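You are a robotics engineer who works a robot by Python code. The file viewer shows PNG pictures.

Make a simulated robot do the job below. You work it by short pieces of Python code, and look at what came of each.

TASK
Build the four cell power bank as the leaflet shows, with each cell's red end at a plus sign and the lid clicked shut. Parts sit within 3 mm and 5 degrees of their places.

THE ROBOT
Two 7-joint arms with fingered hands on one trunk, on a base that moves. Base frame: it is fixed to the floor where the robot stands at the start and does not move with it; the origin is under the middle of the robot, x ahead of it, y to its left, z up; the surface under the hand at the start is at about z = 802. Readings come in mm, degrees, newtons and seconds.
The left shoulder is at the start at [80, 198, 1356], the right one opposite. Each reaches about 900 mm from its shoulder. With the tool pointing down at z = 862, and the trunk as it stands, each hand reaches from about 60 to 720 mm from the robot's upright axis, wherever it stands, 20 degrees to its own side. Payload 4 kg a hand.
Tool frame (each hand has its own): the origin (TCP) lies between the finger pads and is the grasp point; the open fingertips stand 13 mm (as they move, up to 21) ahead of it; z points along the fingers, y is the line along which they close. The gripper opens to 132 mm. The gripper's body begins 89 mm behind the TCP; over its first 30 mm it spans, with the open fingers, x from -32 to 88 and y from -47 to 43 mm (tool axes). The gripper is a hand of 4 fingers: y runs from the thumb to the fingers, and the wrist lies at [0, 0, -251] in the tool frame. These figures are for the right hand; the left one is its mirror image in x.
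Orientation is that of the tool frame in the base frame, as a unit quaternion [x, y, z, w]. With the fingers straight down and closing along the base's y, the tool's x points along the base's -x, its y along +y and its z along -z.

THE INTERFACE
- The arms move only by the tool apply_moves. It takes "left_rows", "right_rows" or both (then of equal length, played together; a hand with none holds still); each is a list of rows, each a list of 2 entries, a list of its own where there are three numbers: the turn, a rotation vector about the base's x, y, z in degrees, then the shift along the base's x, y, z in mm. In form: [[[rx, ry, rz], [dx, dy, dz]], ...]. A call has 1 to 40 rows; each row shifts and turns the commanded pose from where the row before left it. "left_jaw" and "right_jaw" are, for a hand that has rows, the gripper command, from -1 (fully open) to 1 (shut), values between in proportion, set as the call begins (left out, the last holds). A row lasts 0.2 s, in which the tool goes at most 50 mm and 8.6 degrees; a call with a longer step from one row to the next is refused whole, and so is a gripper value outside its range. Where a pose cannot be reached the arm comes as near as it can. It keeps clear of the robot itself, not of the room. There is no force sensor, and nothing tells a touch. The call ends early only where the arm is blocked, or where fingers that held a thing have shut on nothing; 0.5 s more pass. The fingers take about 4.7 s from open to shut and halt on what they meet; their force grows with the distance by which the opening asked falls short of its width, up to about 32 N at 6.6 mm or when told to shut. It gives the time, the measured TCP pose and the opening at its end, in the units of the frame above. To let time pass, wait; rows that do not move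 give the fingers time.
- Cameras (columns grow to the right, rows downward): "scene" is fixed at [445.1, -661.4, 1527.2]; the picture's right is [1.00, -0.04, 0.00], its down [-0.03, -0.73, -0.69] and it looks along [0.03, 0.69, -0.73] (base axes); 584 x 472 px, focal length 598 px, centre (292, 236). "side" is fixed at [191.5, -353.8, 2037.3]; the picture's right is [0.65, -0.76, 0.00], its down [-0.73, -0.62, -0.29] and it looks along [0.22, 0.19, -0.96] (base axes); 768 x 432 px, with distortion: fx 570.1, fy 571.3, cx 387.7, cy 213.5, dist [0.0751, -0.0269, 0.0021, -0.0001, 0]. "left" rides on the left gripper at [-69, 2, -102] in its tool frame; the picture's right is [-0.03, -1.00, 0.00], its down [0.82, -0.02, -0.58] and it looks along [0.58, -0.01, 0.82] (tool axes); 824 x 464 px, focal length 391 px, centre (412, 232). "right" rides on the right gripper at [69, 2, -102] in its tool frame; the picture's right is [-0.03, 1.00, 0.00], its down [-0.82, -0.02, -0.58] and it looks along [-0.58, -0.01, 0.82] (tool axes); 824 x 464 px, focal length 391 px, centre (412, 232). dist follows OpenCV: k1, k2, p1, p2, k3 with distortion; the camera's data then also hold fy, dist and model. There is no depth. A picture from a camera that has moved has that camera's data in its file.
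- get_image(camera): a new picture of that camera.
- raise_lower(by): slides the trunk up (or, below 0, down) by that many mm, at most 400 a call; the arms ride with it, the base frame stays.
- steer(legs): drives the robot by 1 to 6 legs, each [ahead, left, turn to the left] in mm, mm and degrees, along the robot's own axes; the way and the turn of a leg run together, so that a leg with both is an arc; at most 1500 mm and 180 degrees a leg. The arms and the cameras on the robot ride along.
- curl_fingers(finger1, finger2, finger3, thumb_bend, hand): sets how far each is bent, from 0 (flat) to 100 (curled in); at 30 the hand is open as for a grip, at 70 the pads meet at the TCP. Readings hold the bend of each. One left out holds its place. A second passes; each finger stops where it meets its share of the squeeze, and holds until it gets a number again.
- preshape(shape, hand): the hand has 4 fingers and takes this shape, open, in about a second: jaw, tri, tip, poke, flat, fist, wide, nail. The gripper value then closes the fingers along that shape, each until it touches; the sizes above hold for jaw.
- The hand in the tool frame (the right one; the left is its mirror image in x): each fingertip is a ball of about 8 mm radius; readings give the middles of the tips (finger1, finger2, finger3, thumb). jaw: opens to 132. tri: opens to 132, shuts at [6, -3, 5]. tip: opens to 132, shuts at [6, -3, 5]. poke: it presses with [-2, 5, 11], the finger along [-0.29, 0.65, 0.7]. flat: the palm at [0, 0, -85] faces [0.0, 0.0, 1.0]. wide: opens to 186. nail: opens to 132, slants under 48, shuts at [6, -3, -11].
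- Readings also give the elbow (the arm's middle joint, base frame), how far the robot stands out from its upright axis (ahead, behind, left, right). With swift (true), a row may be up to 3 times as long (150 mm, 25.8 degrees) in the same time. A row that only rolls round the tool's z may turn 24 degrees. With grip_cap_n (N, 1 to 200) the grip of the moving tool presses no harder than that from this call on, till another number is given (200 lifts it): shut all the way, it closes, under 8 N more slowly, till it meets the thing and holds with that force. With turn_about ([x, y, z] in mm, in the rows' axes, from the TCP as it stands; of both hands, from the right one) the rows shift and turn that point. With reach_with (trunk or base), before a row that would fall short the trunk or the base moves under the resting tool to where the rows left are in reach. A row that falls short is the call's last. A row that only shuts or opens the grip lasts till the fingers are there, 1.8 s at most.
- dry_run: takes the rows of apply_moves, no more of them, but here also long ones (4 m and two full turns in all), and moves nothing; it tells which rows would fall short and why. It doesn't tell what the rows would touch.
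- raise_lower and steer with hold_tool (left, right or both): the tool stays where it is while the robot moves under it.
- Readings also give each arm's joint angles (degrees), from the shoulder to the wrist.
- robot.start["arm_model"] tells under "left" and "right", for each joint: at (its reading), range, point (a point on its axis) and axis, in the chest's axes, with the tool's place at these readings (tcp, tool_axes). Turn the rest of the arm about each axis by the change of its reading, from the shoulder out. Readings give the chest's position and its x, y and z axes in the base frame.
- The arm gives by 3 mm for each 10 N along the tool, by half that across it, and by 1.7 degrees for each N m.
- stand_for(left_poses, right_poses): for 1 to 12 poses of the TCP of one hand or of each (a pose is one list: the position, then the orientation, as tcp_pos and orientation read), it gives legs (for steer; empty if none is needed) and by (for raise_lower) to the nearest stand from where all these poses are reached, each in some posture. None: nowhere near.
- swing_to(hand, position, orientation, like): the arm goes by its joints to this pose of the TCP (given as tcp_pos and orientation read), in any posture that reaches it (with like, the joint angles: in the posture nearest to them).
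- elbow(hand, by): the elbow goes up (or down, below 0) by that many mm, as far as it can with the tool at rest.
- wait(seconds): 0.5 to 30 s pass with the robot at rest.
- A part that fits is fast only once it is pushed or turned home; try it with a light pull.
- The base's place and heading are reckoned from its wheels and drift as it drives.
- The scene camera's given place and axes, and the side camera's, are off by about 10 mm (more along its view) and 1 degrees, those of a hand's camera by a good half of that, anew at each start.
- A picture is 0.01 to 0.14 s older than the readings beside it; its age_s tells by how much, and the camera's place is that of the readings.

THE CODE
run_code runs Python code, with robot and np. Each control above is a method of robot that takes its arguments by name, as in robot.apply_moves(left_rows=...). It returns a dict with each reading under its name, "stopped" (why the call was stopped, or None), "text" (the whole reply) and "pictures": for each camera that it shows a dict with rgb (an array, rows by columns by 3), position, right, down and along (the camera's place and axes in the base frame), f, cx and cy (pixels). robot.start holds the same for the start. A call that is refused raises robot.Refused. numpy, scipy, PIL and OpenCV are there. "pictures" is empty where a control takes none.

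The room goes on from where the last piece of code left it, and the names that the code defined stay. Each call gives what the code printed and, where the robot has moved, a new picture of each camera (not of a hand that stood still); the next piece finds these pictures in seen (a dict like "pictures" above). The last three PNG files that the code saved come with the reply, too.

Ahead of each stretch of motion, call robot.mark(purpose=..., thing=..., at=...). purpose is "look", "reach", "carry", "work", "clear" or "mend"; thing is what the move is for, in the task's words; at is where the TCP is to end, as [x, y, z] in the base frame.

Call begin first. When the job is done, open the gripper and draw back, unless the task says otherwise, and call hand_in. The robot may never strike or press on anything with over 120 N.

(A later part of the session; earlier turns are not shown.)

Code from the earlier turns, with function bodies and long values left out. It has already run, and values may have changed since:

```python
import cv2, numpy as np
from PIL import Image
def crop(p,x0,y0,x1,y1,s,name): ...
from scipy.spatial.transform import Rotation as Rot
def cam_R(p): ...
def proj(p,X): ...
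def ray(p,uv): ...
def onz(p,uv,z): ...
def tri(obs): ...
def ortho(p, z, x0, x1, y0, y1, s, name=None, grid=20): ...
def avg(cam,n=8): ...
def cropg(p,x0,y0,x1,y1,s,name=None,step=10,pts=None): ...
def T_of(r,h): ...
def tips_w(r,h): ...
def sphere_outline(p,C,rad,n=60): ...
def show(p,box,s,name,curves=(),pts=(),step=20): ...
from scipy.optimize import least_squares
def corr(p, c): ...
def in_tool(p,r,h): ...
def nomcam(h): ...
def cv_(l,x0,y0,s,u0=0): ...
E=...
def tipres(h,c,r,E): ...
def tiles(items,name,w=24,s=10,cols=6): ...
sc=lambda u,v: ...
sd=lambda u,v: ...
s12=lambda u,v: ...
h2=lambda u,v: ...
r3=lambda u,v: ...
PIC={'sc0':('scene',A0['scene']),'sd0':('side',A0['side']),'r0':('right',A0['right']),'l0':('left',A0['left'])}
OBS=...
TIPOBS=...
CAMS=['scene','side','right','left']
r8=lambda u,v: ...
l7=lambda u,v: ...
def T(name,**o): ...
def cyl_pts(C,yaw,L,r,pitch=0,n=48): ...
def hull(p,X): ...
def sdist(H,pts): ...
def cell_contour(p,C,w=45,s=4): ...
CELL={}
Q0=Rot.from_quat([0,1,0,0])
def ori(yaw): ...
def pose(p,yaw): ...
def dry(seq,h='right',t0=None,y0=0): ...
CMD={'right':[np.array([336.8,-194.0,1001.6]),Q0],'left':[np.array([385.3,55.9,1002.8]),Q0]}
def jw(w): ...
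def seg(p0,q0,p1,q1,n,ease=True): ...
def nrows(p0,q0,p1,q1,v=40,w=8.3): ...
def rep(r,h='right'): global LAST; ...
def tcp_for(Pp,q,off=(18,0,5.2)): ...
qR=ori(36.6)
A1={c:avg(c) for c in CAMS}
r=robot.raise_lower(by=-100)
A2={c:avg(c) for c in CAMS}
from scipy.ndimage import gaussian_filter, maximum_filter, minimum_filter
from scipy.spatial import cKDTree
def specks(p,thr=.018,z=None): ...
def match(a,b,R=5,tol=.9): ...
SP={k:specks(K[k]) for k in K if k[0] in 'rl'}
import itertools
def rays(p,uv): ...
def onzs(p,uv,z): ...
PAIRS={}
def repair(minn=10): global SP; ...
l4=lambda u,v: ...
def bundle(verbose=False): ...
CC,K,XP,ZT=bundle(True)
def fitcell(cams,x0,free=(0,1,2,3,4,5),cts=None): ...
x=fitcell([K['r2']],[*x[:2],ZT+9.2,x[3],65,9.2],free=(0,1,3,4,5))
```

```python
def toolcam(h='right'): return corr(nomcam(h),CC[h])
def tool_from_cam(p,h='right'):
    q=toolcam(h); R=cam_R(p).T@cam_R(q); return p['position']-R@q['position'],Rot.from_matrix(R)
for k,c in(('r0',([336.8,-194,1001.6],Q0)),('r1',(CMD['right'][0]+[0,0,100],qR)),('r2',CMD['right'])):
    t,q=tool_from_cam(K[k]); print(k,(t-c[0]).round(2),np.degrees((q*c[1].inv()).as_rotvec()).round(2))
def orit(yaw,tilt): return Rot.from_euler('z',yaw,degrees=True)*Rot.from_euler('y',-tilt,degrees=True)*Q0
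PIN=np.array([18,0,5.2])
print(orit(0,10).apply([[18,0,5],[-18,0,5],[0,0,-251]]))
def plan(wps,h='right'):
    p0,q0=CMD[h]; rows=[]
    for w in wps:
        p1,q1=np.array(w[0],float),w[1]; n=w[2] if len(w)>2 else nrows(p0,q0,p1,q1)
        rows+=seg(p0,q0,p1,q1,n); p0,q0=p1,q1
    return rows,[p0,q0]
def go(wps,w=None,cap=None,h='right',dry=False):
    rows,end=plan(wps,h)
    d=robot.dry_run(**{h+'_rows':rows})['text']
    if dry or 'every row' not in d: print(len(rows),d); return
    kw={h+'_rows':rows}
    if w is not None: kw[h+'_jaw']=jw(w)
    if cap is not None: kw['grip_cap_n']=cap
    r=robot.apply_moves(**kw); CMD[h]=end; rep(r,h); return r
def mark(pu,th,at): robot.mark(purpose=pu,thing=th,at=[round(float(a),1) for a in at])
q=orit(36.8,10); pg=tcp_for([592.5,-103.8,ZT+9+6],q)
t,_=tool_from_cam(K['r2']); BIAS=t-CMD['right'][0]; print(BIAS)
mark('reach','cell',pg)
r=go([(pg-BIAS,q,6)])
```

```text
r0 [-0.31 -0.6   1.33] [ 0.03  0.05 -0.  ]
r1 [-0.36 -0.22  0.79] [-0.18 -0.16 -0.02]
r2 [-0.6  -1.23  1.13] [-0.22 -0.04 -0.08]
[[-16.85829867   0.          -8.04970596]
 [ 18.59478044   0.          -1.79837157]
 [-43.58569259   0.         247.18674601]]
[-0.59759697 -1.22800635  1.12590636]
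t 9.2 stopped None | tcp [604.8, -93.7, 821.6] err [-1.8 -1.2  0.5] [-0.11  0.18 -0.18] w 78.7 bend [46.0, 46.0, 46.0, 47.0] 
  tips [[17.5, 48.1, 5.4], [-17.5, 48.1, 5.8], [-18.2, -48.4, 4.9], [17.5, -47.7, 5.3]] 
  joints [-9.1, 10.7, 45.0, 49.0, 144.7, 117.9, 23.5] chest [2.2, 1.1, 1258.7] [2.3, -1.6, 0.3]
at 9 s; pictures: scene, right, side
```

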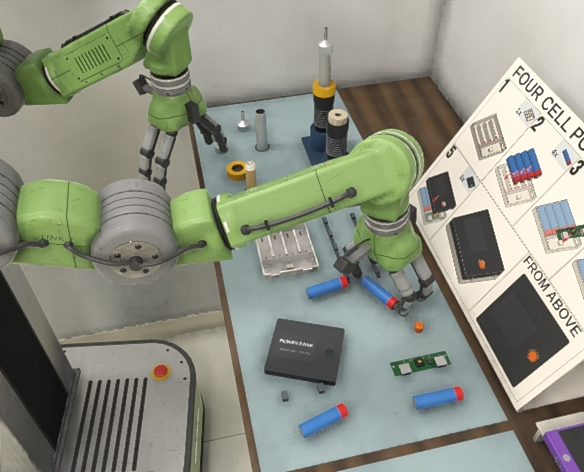

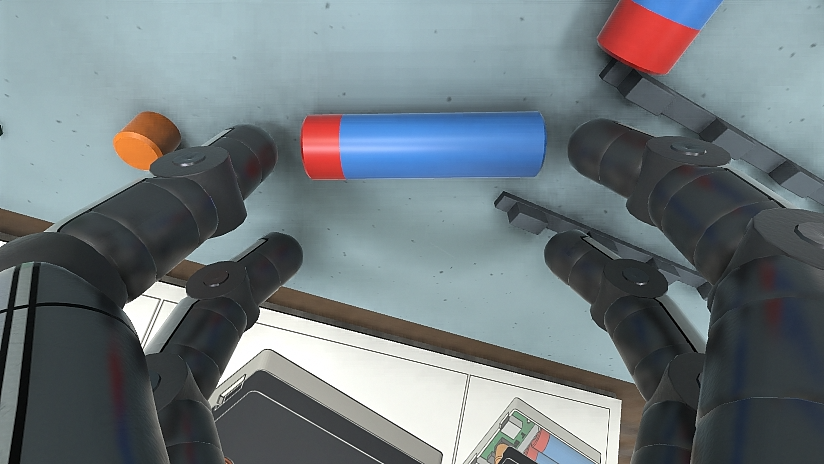

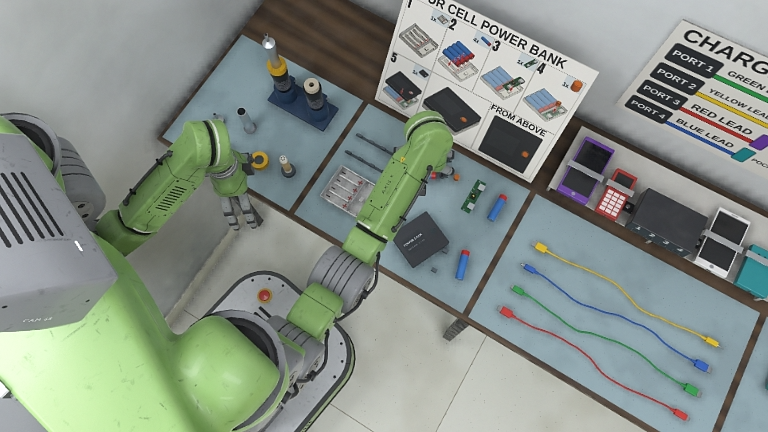

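```python
MAP=np.zeros((0,2))
def addmap(p,maxd=330):
    global MAP
    uv,xy=specks(p); D=np.linalg.norm(np.c_[xy,np.full(len(xy),ZT)]-p['position'],axis=1); xy=xy[D<maxd]
    if len(MAP): xy=xy[cKDTree(MAP).query(xy)[0]>1.2]
    MAP=np.vstack([MAP,xy])
for k in('r2','r1','l2','l0','r0'): addmap(K[k],420)
def locate(p,h='right',verbose=True):
    q=corr(p,CC[h]); uv,xy=specks(q); m,d=match(xy,MAP,4,.7)
    if len(m)<8: print('few specks',len(m)); return q
    i,j=np.array(m).T; e=np.zeros(6)
    for it in range(3):
        W=np.c_[MAP[j],np.full(len(j),ZT)]
        f=lambda e:np.r_[(proj(corr(p,CC[h]+e),W)-uv[i]).ravel()/.5,e[:3]/.08,e[3:]/.8]
        s=least_squares(f,e,loss='soft_l1');e=s.x; q=corr(p,CC[h]+e)
        dd,jj=cKDTree(MAP).query(onzs(q,uv,ZT)[:,:2]); i=np.nonzero(dd<.7)[0]; j=jj[i]
    if verbose: print('specks',len(i),'of',len(uv),'e',e.round(2))
    return q
def look(h='right',n=4):
    p=locate(avg(h,n),h); t,q=tool_from_cam(p,h)
    print('true-cmd',(t-CMD[h][0]).round(2),np.degrees((q*CMD[h][1].inv()).as_rotvec()).round(2),'pinch',(t+q.apply(PIN)).round(2))
    return p,t,q
p,t,q_=look()
x=fitcell([p],[592.5,-103.8,ZT+9,-53.2,65,8.9],free=(0,1,2,3,5))
x=fitcell([p],[592.5,-103.8,ZT+9,-53.2,65,8.9],free=(0,1,3,4,5))
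print('cell in tool',q_.inv().apply(x[:3]-t))
```

```text
specks 79 of 122 e [ 0.36  0.08  0.   -0.27  0.97 -0.26]
true-cmd [-2.   -2.44  1.9 ] [-0.38  0.38 -0.19] pinch [ 591.01 -105.02  814.88]
[ 592.48 -103.74  808.17  -53.31   65.      8.86] 0.13
[ 592.59 -103.66  807.95  -53.31   65.15    8.88] 0.13
cell in tool [17.09089297  0.15721269 12.37932393]
at 9 s; pictures: none, as the robot has not moved
```

```python
p1=CMD['right'][0]+[1.5,1.2,-0.8]; q=CMD['right'][1]
r=go([(p1,q,1),(p1,q,4)],w=58,cap=14)
p,t,q_=look()
x=fitcell([p],[592.5,-103.8,ZT+9,-53.2,65,8.9,0],free=(0,1,2,3,5,6))
print('cell in tool',q_.inv().apply(x[:3]-t))
```

```text
t 10.7 stopped None | tcp [606.2, -90.3, 820.3] err [-1.9  1.   0. ] [-0.04  0.32 -0.06] w 57.6 bend [52.0, 52.0, 60.0, 51.0] 
  tips [[18.7, 38.2, 4.6], [-18.4, 36.9, 4.8], [-17.3, -26.3, 3.0], [17.4, -38.5, 4.9]] 
  joints [-9.4, 11.5, 44.3, 48.5, 145.2, 117.4, 23.9] chest [0.9, 1.3, 1258.3] [2.3, -1.5, 0.3]
specks 61 of 103 e [ 0.01  0.08 -0.01  1.13 -0.31 -0.19]
true-cmd [-2.84  2.07 -0.08] [0.07 0.19 0.05] pinch [591.74 -99.3  811.97]
[ 590.93 -100.08  808.29  -53.83   65.      8.86    1.4 ] 0.16
cell in tool [19.73350736 -0.14324543  8.63071511]
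at 11 s; pictures: scene, right, side
```

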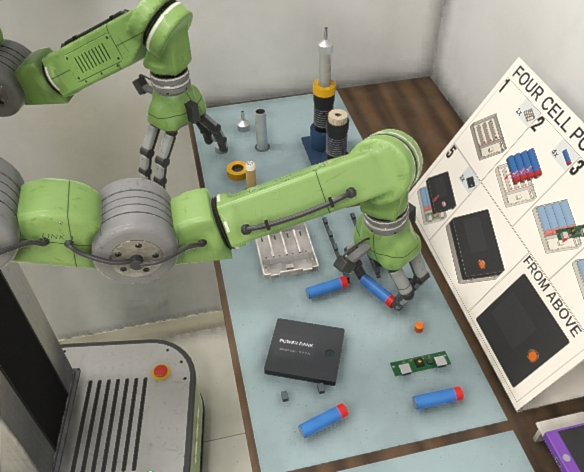

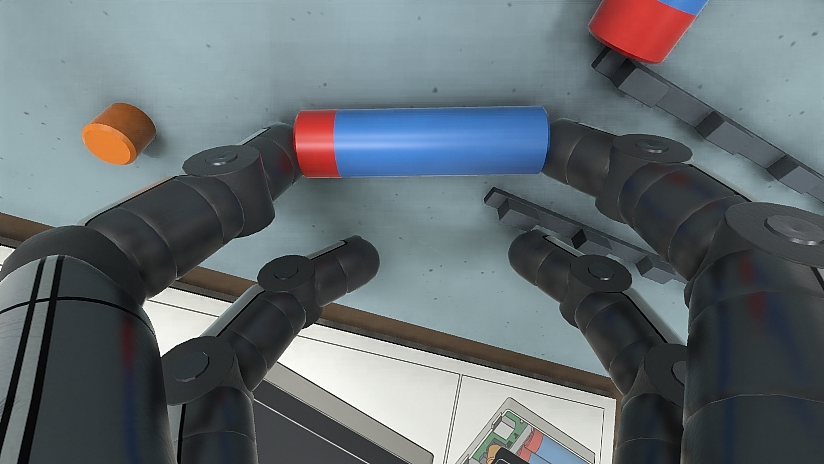

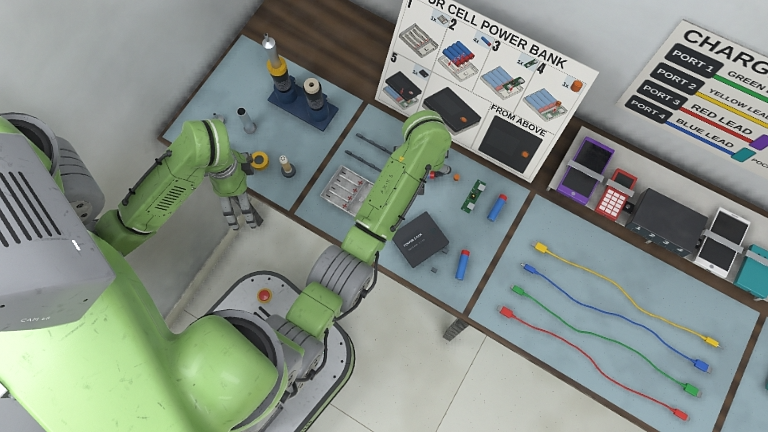

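```python
from scipy.spatial.transform import Slerp
O=np.array([450.8,10.45,ZT]); YAW=8.8; Rc=Rot.from_euler('z',YAW,degrees=True).as_matrix()
def cw(u,v,z): return O+Rc@np.array([u,v,z],float)
def wc(X): return (np.asarray(X)-O)@Rc
def ss(s,a,b,k=1.):
    t=np.clip((s-a)/(b-a),0,1); return k*(3*t*t-2*t**3)+(1-k)*t
def arc_rows(p1,q1,ztop,up=.3,down=.0,h='right',n=None,vmax=38):
    p0,q0=CMD[h]; p1=np.array(p1,float); a0=p0+q0.apply(PIN); a1=p1+q1.apply(PIN)
    rv=(q1*q0.inv()).as_rotvec()
    for n in range(n or 5,41):
        s=np.linspace(0,1,n+1); u=min(up,4/n) if up else 0; d=min(down,5/n) if down else 0
        sh=ss(s,u*.55,1-d*.6,.45)
        z=a0[2]+(ztop-a0[2])*(ss(s,0,u,.7) if u else 0*s)
        z=z+(a1[2]-z[-1])*(ss(s,1-d,1,.8) if d else ss(s,.4,1))
        A=np.c_[a0[:2]+np.outer(sh,a1[:2]-a0[:2]),z]; Qs=Rot.from_rotvec(np.outer(sh,rv))*q0
        Ps=A-Qs.apply(PIN); dp=np.diff(Ps,axis=0); dr=np.degrees(np.outer(np.diff(sh),rv))
        if np.linalg.norm(dp,axis=1).max()<vmax and np.linalg.norm(dr,axis=1).max()<8.5: break
    return [[list(map(float,a)),list(map(float,b))] for a,b in zip(dr,dp)],[p1,q1]
def run(rows,end,w=None,cap=None,h='right',dry=False):
    d=robot.dry_run(**{h+'_rows':rows})['text']
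    if dry or 'every row' not in d: print(len(rows),d); return
    kw={h+'_rows':rows}
    if w is not None: kw[h+'_jaw']=jw(w)
    if cap is not None: kw['grip_cap_n']=cap
    r=robot.apply_moves(**kw); CMD[h]=end; print('rows',len(rows)); rep(r,h); return r
CT=q_.inv().apply(x[:3]-t)
q=orit(YAW+.5,10); ph=tcp_for(cw(33,0,34),q,CT)
mark('carry','cell',tcp_for(cw(33,0,21),q,CT))
r=run(*arc_rows(ph,q,ZT+48))
if r:
    p,t,q_=look()
    x=fitcell([p],[*(t+q_.apply(CT)),YAW-90,65,8.9,0],free=(0,1,2,3,5,6))
    print('cell in tool',q_.inv().apply(x[:3]-t),'case',wc(x[:3]))
    cropg(p,150,0,650,300,3,'a.png',20)
```

```text
rows 6
t 12.4 stopped None | tcp [501.1, 18.8, 847.4] err [0.  0.3 2.5] [-0.25  0.08  0.01] w 57.6 bend [51.0, 55.0, 55.0, 52.0] 
  tips [[17.2, 39.6, 6.7], [-18.5, 33.1, 4.6], [-17.5, -33.4, 5.2], [18.7, -39.0, 6.2]] 
  joints [-29.0, -4.3, 52.4, 65.4, 128.4, 131.4, 60.6] chest [0.5, 1.1, 1258.3] [2.3, -1.6, 0.3]
specks 32 of 96 e [-0.04 -0.07 -0.09 -0.86 -0.63 -0.15]
true-cmd [-1.38 -0.31  1.23] [-0.29 -0.12  0.02] pinch [483.13  15.46 837.84]
[482.13  15.56 833.38 -80.62  65.     8.73   0.85] 0.32
cell in tool [19.72789051  0.28533709  9.41536272] case [31.74791133  0.25840231 34.43623302]
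at 12 s; pictures: scene, right, side, a.png
```

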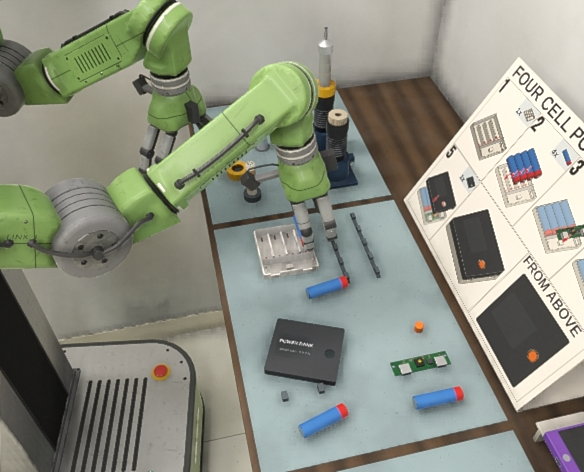

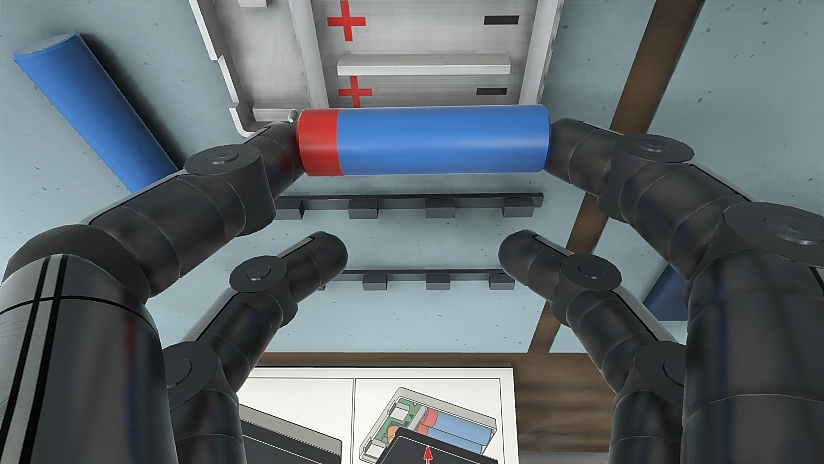

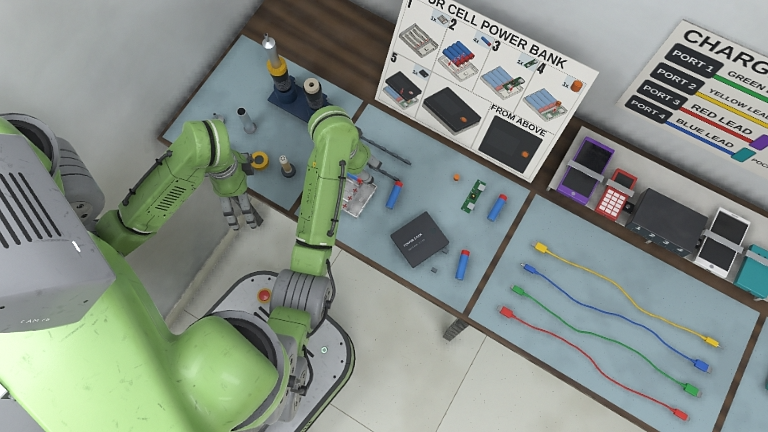

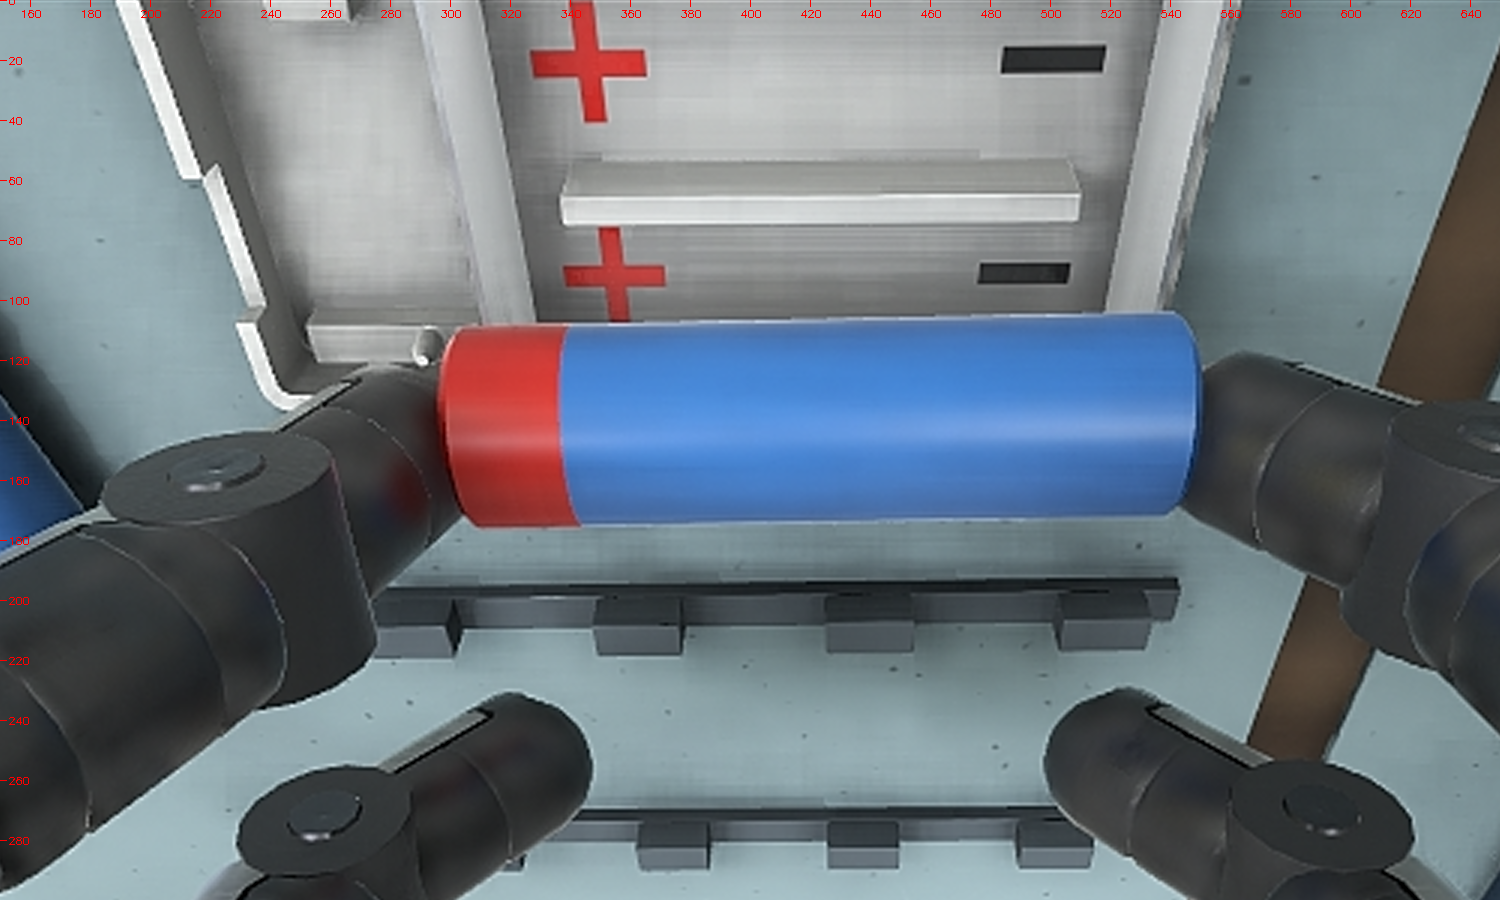

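```python
K['r3']=p; c3=lambda u,v:(150+u/3,v/3)
for nm,uv,z in(('P3',c3(588,63),1.6),('P4',c3(614,276),1.6),('m3',c3(1053,59),1.6),('m4',c3(1024,273),1.6),('rib',c3(561,196),10.6),('rib',c3(1081,193),10.6),('rib',c3(564,223),10.6),('rib',c3(1079,220),10.6),('ribfoot',c3(570,162),1.6),('ribfoot',c3(1072,159),1.6),('w+',c3(487,0),1.6),('w+',c3(537,320),1.6),('w-',c3(1158,0),1.6),('w-',c3(1107,310),1.6),('out',c3(122,0),11.6),('out',c3(181,178),11.6)):
    print(nm,wc(onz(p,uv,ZT+z)).round(2))
T('pin2',r3=c3(423,359),r0=r8(280,860),sc0=s12(862,577));T('rib3+',r3=c3(562,210),r0=r8(468,725),l2=l4(738,852));T('rib3-',r3=c3(1080,207),l2=l4(910,740))
pl=locate(avg('left'),'left')
show(pl,(300,330,520,464),6,'a.png',[hull(pl,cyl_pts(x[:3],*x[3:]))])
a=cropg(p,180,0,350,150,5);b=cropg(p,480,0,590,150,5);Image.fromarray(np.hstack([a,b])).save('b.png')
```

```text
P3 [ 10.83 -22.7    1.6 ]
P4 [ 33.03 -22.73   1.6 ]
m3 [10.87 23.55  1.6 ]
m4 [32.94 23.52  1.6 ]
rib [ 20.36 -25.46  10.6 ]
rib [20.42 26.44 10.6 ]
rib [ 23.09 -25.57  10.6 ]
rib [23.13 26.68 10.6 ]
ribfoot [ 20.43 -25.91   1.6 ]
ribfoot [20.52 26.94  1.6 ]
w+ [  5.15 -31.75   1.6 ]
w+ [ 38.33 -32.38   1.6 ]
w- [ 5.77 32.81  1.6 ]
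w- [37.42 33.59  1.6 ]
out [  2.27 -62.08  11.6 ]
out [ 17.93 -62.75  11.6 ]
pin2 [495.5 -27.2 808.8] case [ 38.4 -44.1   9.9] [[-0.6, -0.7], [0.1, -0.2], [0.2, -0.1]]
rib3+ [476.3 -11.9 809.6] case [ 21.8 -26.   10.7] [[-1.2, 0.3], [0.3, -0.2], [0.2, -0.2]]
rib3- [467.9  39.7 809.6] case [21.4 26.3 10.7] [[-0.6, -1.4], [0.5, 0.3]]
specks 56 of 67 e [ 0.06 -0.06  0.02 -0.64 -1.2  -0.47]
at 12 s; pictures: a.png, b.png
```

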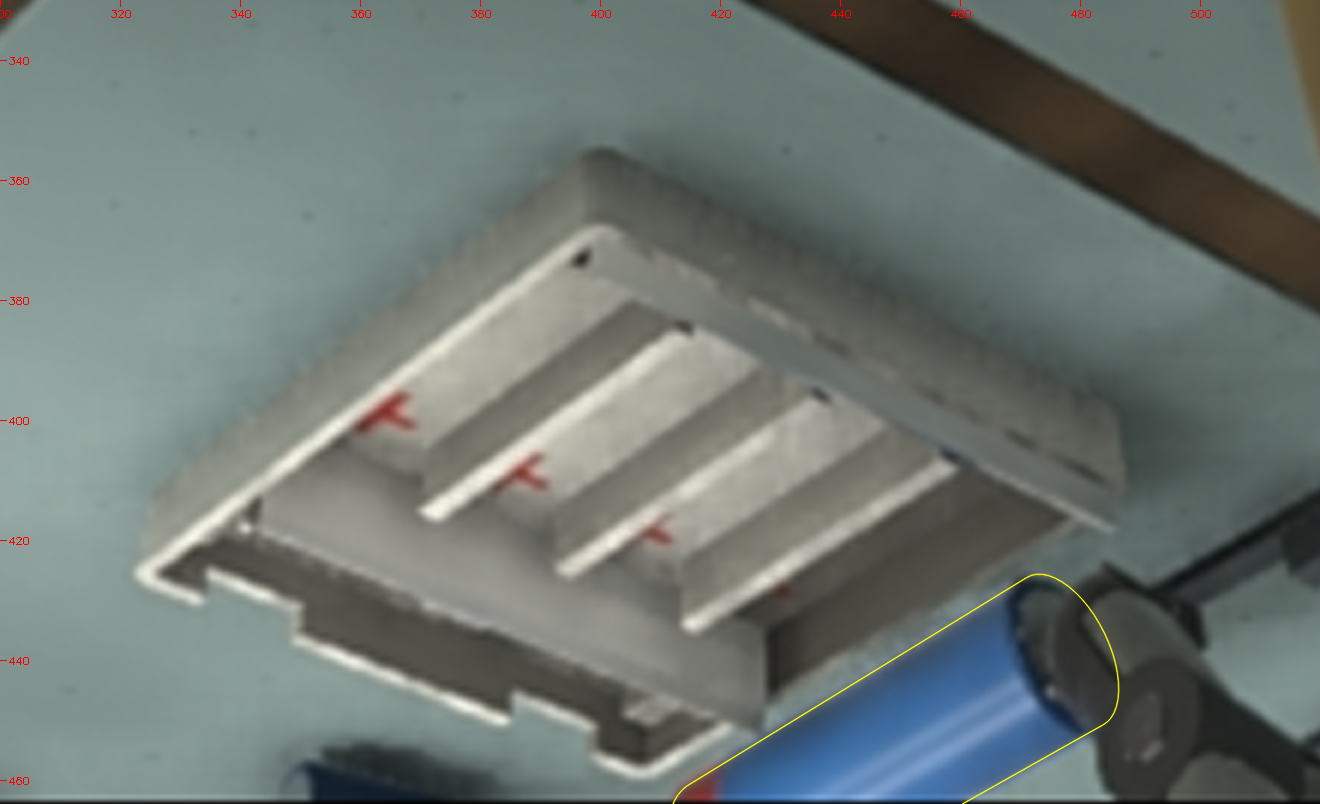

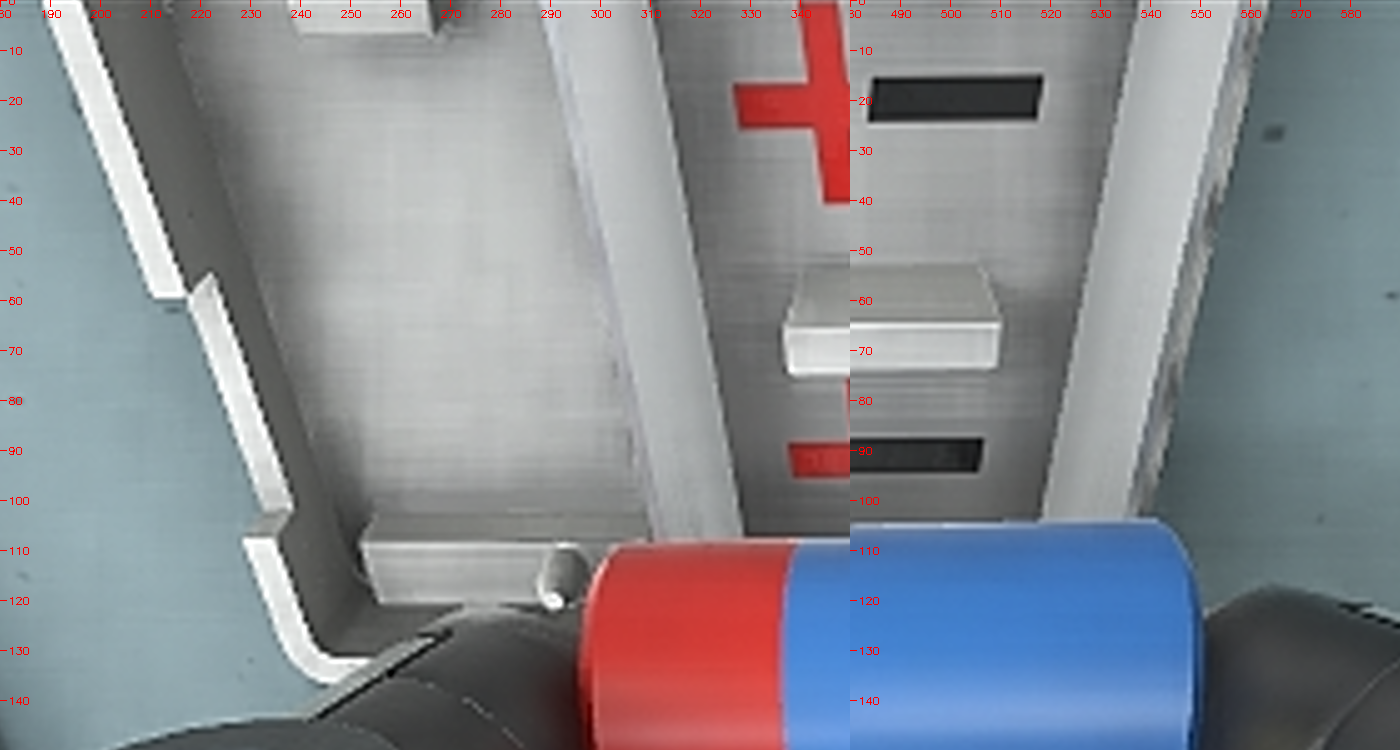

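```python
O=cw(0,0.4,0); addmap(p)
CT=q_.inv().apply(x[:3]-t)
d=cw(32.9,0,20.5)-x[:3]; print(d)
r=go([(CMD['right'][0]+d,orit(YAW,10),4)])
def cellnow():
    global p,t,q_,x,CT
    p,t,q_=look()
    yw=np.degrees(np.arctan2(*q_.apply([0,-1,0])[1::-1]))
    x=fitcell([p],[*(t+q_.apply(CT)),yw,65,8.9,0],free=(0,1,2,3,5,6)); CT=q_.inv().apply(x[:3]-t)
    print('cell in tool',CT.round(2),'case',wc(x[:3]).round(2),'dyaw',round(x[3]-YAW+90,2))
cellnow()
pl=locate(avg('left'),'left')
show(pl,(300,330,540,464),6,'a.png',[hull(pl,cyl_pts(x[:3],*x[3:]))]);
```

```text
[  1.11686428   0.3161841  -13.93623302]
t 13.7 stopped None | tcp [500.8, 18.4, 831.3] err [-1.4 -0.5  0.4] [-0.11  0.21  0.18] w 57.7 bend [51.0, 54.0, 54.0, 52.0] 
  tips [[17.2, 39.6, 6.7], [-17.8, 34.0, 4.6], [-17.6, -34.3, 4.9], [18.7, -39.0, 6.2]] 
  joints [-29.0, -3.7, 49.9, 65.7, 130.3, 128.7, 62.8] chest [1.2, 1.0, 1257.5] [2.3, -1.6, 0.3]
specks 76 of 97 e [-0.07 -0.07  0.1  -0.14 -0.6   0.15]
true-cmd [-1.48 -0.2   0.64] [-0.16  0.19  0.16] pinch [484.08  16.01 823.39]
[ 4.8304e+02  1.6180e+01  8.1918e+02 -8.0400e+01  6.5000e+01  8.6200e+00
 -9.0000e-02] 0.23
cell in tool [19.71  0.34  9.18] case [32.74  0.33 20.24] dyaw 0.8
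specks 61 of 71 e [ 0.09 -0.05  0.02 -0.66 -0.99 -0.26]
at 14 s; pictures: scene, right, side, a.png
```

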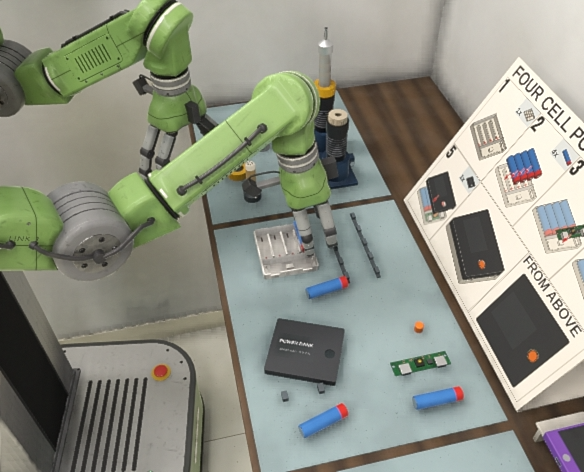

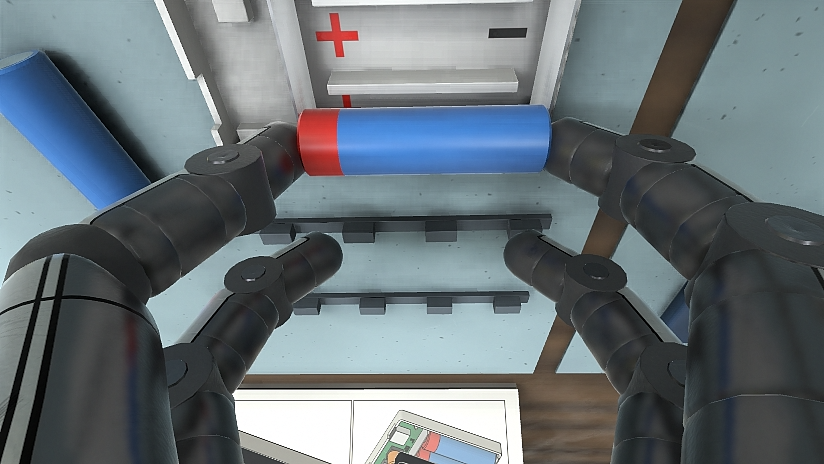

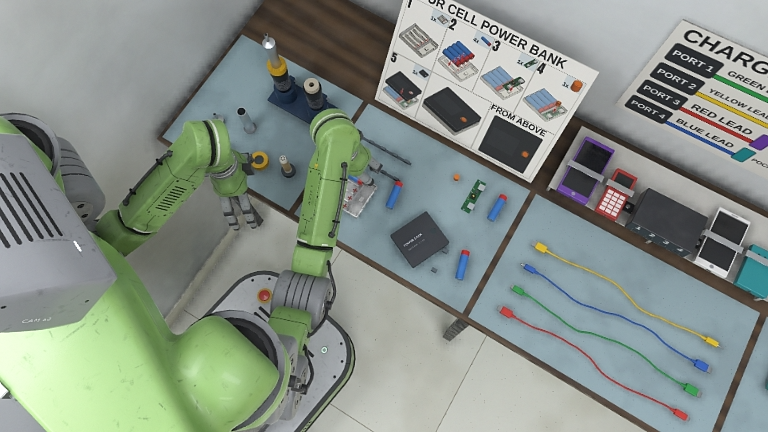

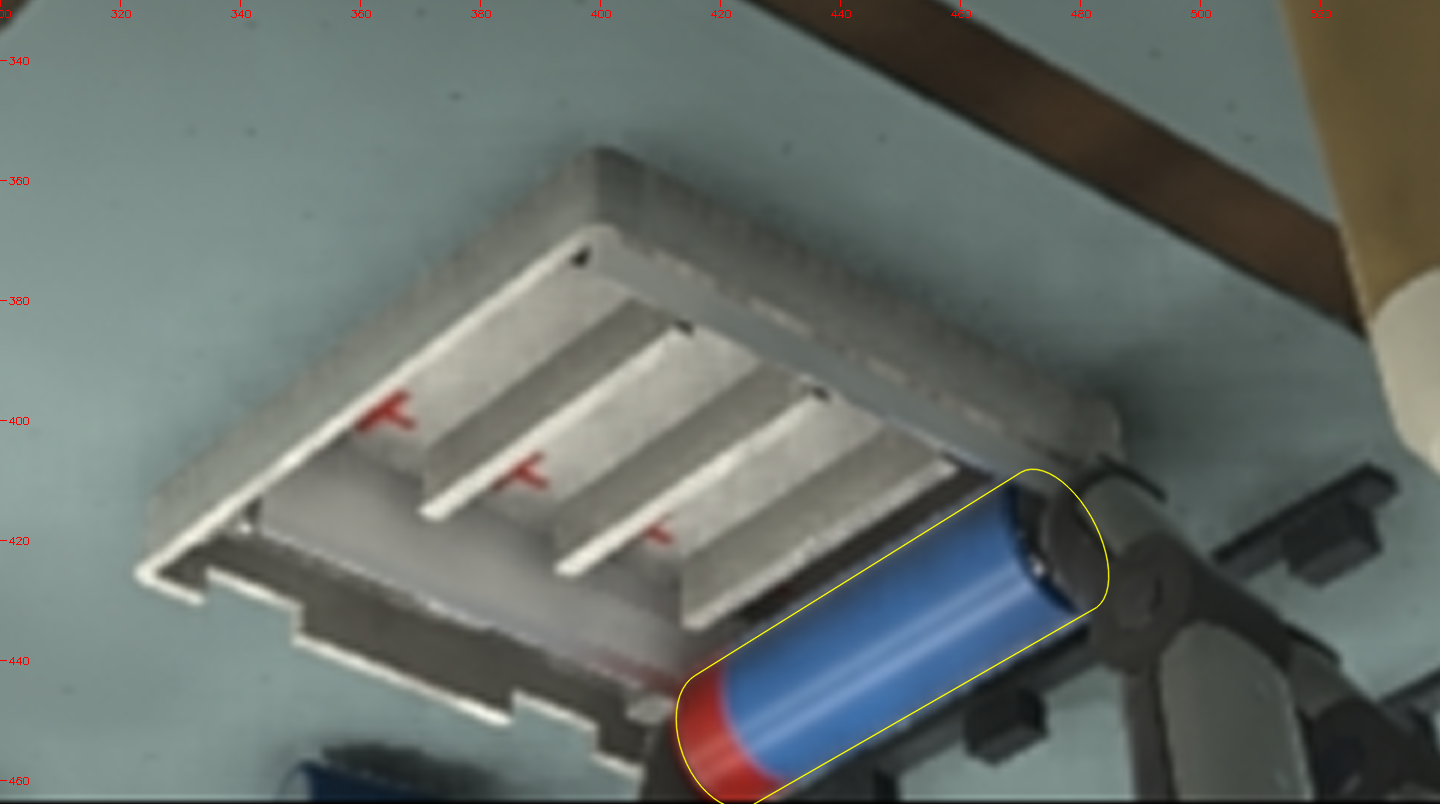

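```python
np.set_printoptions(suppress=True)
mark('clear','cell',CMD['right'][0])
r=go([(*CMD['right'],1)],w=80)
def seated(u):
    global p,t,q_
    p,t,q_=look()
    y=fitcell([p],[*cw(u,0,10.6),YAW-90,65,8.9,0],free=(0,1,2,3,5,6)); print('case',wc(y[:3]).round(2))
    pl=locate(avg('left'),'left')
    show(pl,(300,330,540,464),5,'a.png',[hull(pl,cyl_pts(cw(u,0,10.6),YAW-90,65,9))])
seated(33)
```

```text
t 14.8 stopped None | tcp [500.8, 18.1, 830.8] err [-1.4 -0.8 -0.1] [-0.11  0.21  0.18] w 78.8 bend [46.0, 47.0, 47.0, 46.0] 
  tips [[18.6, 47.6, 6.0], [-18.0, 46.5, 4.4], [-18.2, -46.8, 5.1], [18.3, -48.3, 5.7]] 
  joints [-28.9, -3.7, 49.8, 65.7, 130.4, 128.6, 62.8] chest [1.2, 1.0, 1257.5] [2.3, -1.6, 0.3]
specks 78 of 105 e [-0.08 -0.07  0.11 -0.28 -0.96  0.33]
true-cmd [-1.58 -0.72 -0.14] [-0.19  0.19  0.15] pinch [483.98  15.49 822.61]
[483.1   15.85 818.02 -80.52  65.     8.62   0.02] 0.2
case [32.75 -0.01 19.08]
specks 61 of 68 e [ 0.06 -0.06  0.02 -0.48 -0.94 -0.2 ]
at 15 s; pictures: scene, right, side, a.png
```

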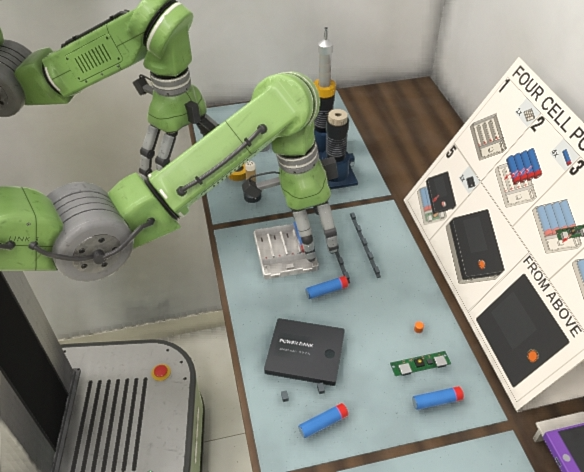

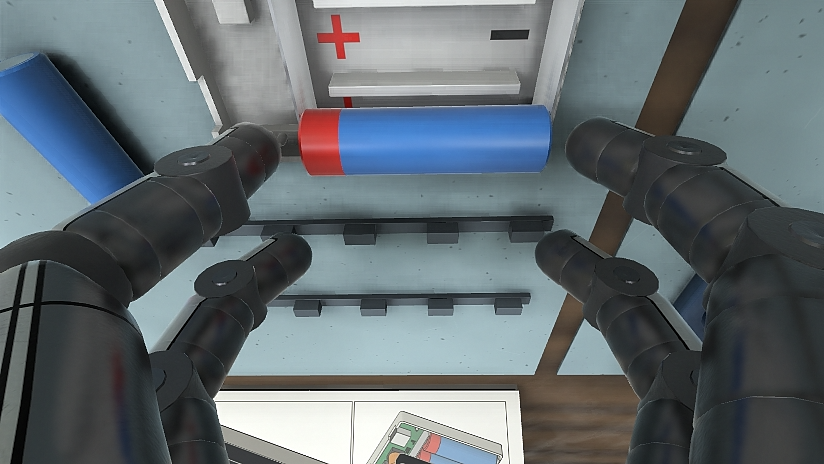

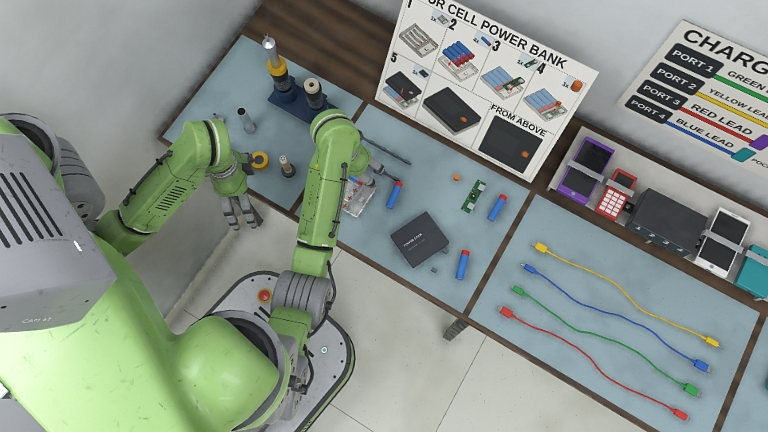

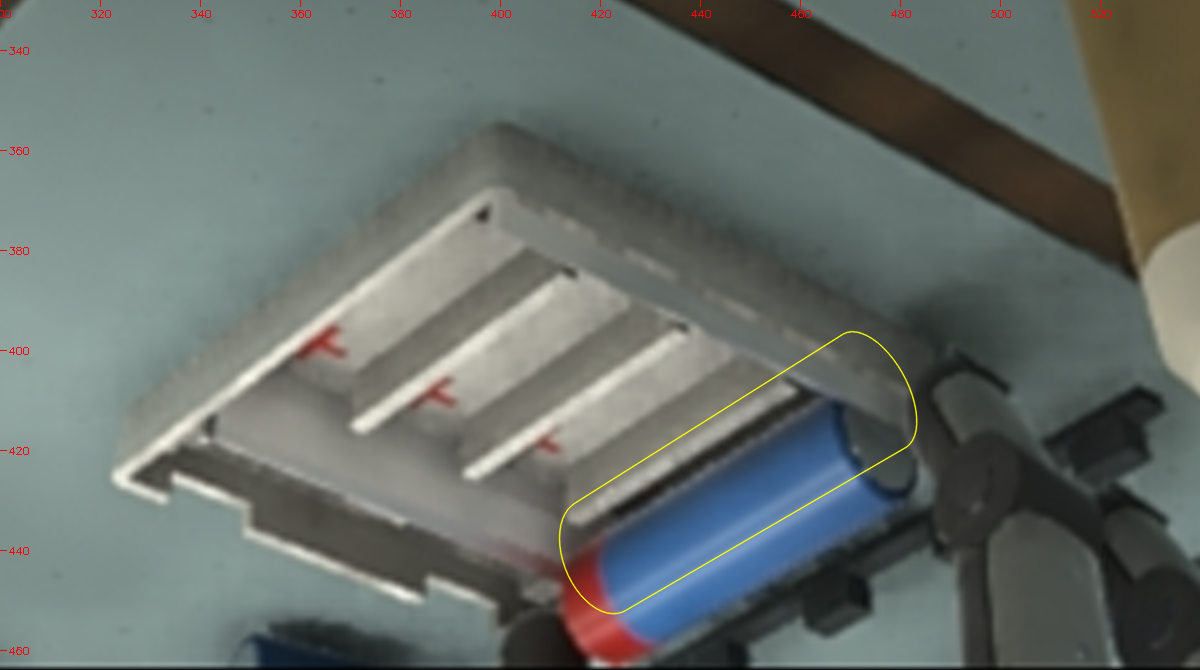

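```python
def press_cell(u,zc=19.1,over=5,u_true=None):
    q=CMD['right'][1]; pin=t+q_.apply(PIN)
    up=CMD['right'][0]+cw(u,0,zc+9+8.3+3)-pin
    dn=CMD['right'][0]+cw(u,0,10.6+9+8.2-over)-pin
    mark('work','cell',dn)
    up0=up.copy(); 
    return go([(up,q,2),(up,q,4),(dn,q,6)],w=38)
r=press_cell(32.8)
seated(33)
```

```text
t 17.5 stopped None | tcp [500.5, 19.0, 839.3] err [-0.9 -0.2  9.2] [-0.22  0.2   0.17] w 37.5 bend [59.0, 58.0, 59.0, 59.0] 
  tips [[18.2, 25.4, 5.7], [-18.1, 27.9, 5.1], [-18.7, -27.4, 5.0], [18.9, -26.9, 5.5]] 
  joints [-29.0, -3.5, 50.4, 65.6, 129.4, 129.9, 62.0] chest [-0.4, 0.8, 1258.7] [2.3, -1.6, 0.3]
specks 73 of 93 e [-0.04  0.14 -0.1   0.2  -1.51  0.57]
true-cmd [-1.78 -0.05  7.9 ] [-0.23  0.09  0.15] pinch [482.97  16.52 829.76]
[481.91  15.5  813.08 -84.08  65.     8.36   5.85] 0.4
case [31.52 -0.17 14.13]
specks 61 of 75 e [ 0.01  0.03  0.07  2.13 -0.2   0.27]
at 18 s; pictures: scene, right, side, a.png
```

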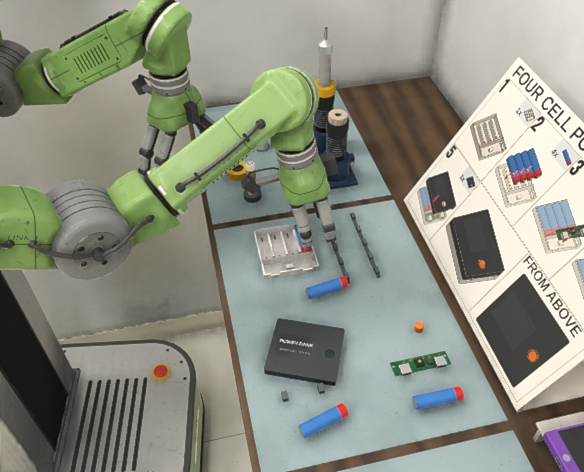

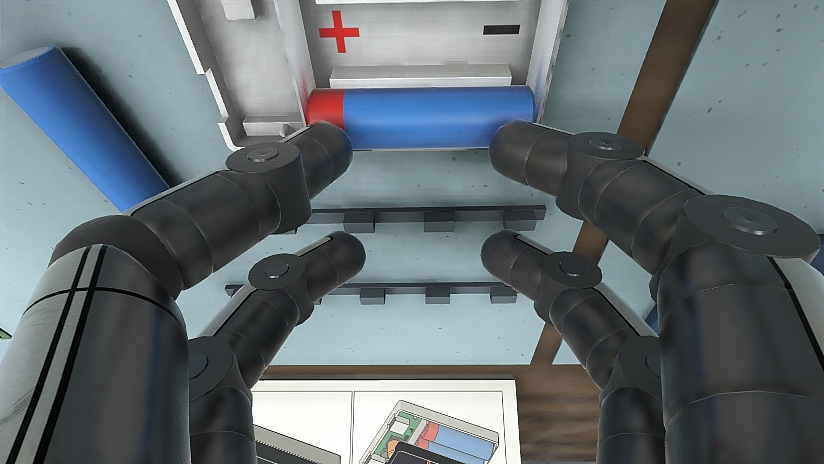

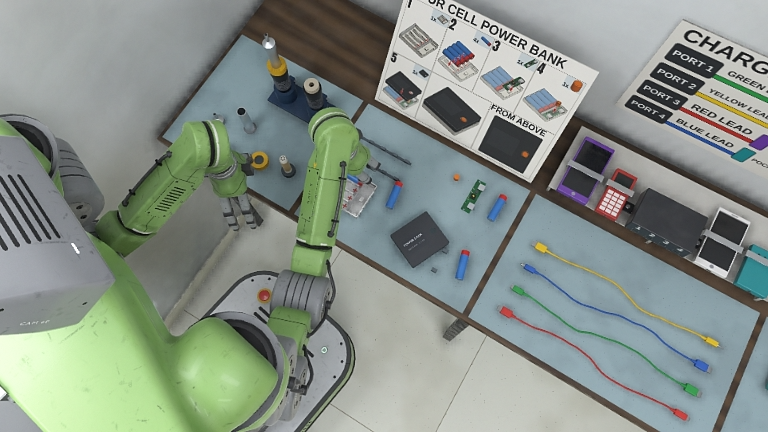

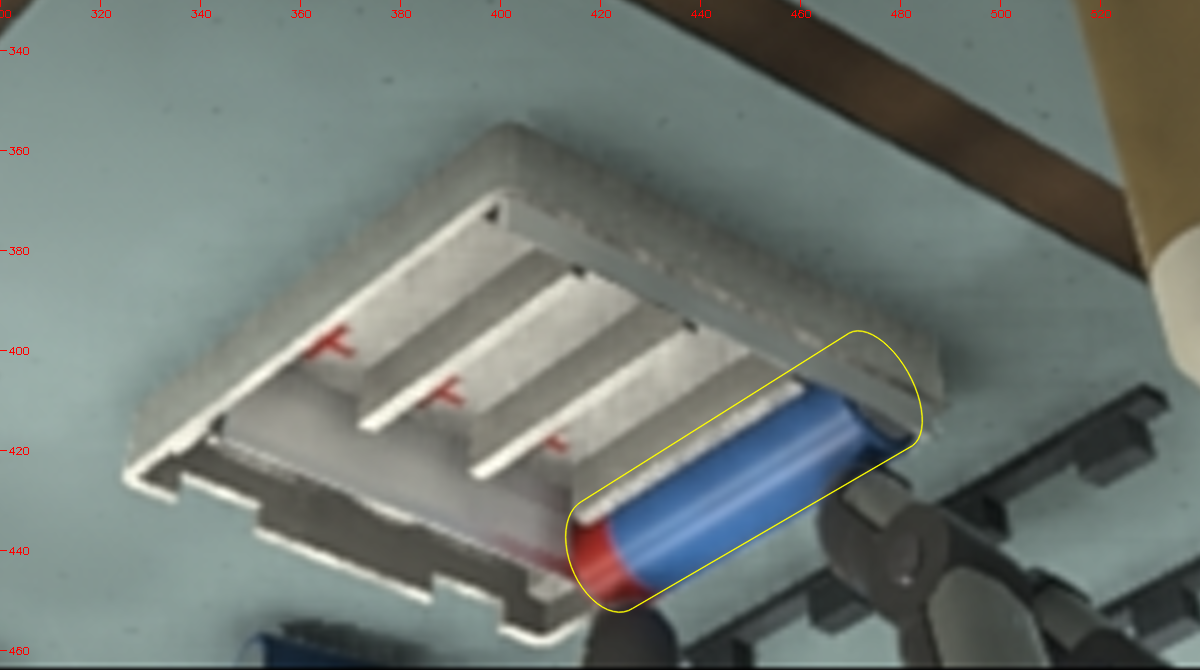

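```python
a=show(p,(280,60,580,190),4,None,[hull(p,cyl_pts(cw(33,0,10.6),YAW-90,65,9))])
b=show(p,(280,60,580,190),4,None,[hull(p,cyl_pts(cw(33,0,13.6),YAW-90,65,9))])
Image.fromarray(np.vstack([a,b])).save('a.png')
xa=fitcell([K['r0'],K['r3'],K['sc0']],[513,-88,ZT+9,18,65,8.8],free=(0,1,3))
show(p,(0,20,220,240),4,'b.png',[hull(p,cyl_pts(xa[:3],*xa[3:]))])
xc=fitcell([K['r0'],K['sd0'],K['sc0']],[642,-286,ZT+9,9,64,8.7],free=(0,1,3))
xd=fitcell([K['r0'],K['sd0'],K['sc0']],[487,-307,ZT+9,25,64,8.7],free=(0,1,3))
```

```text
[514.47 -87.9  807.95  18.24  65.     8.8 ] 0.41
[ 642.38 -285.92  807.95    9.3    64.      8.7 ] 0.22
[ 487.96 -307.78  807.95   24.94   64.      8.7 ] 0.32
at 18 s; pictures: a.png, b.png
```

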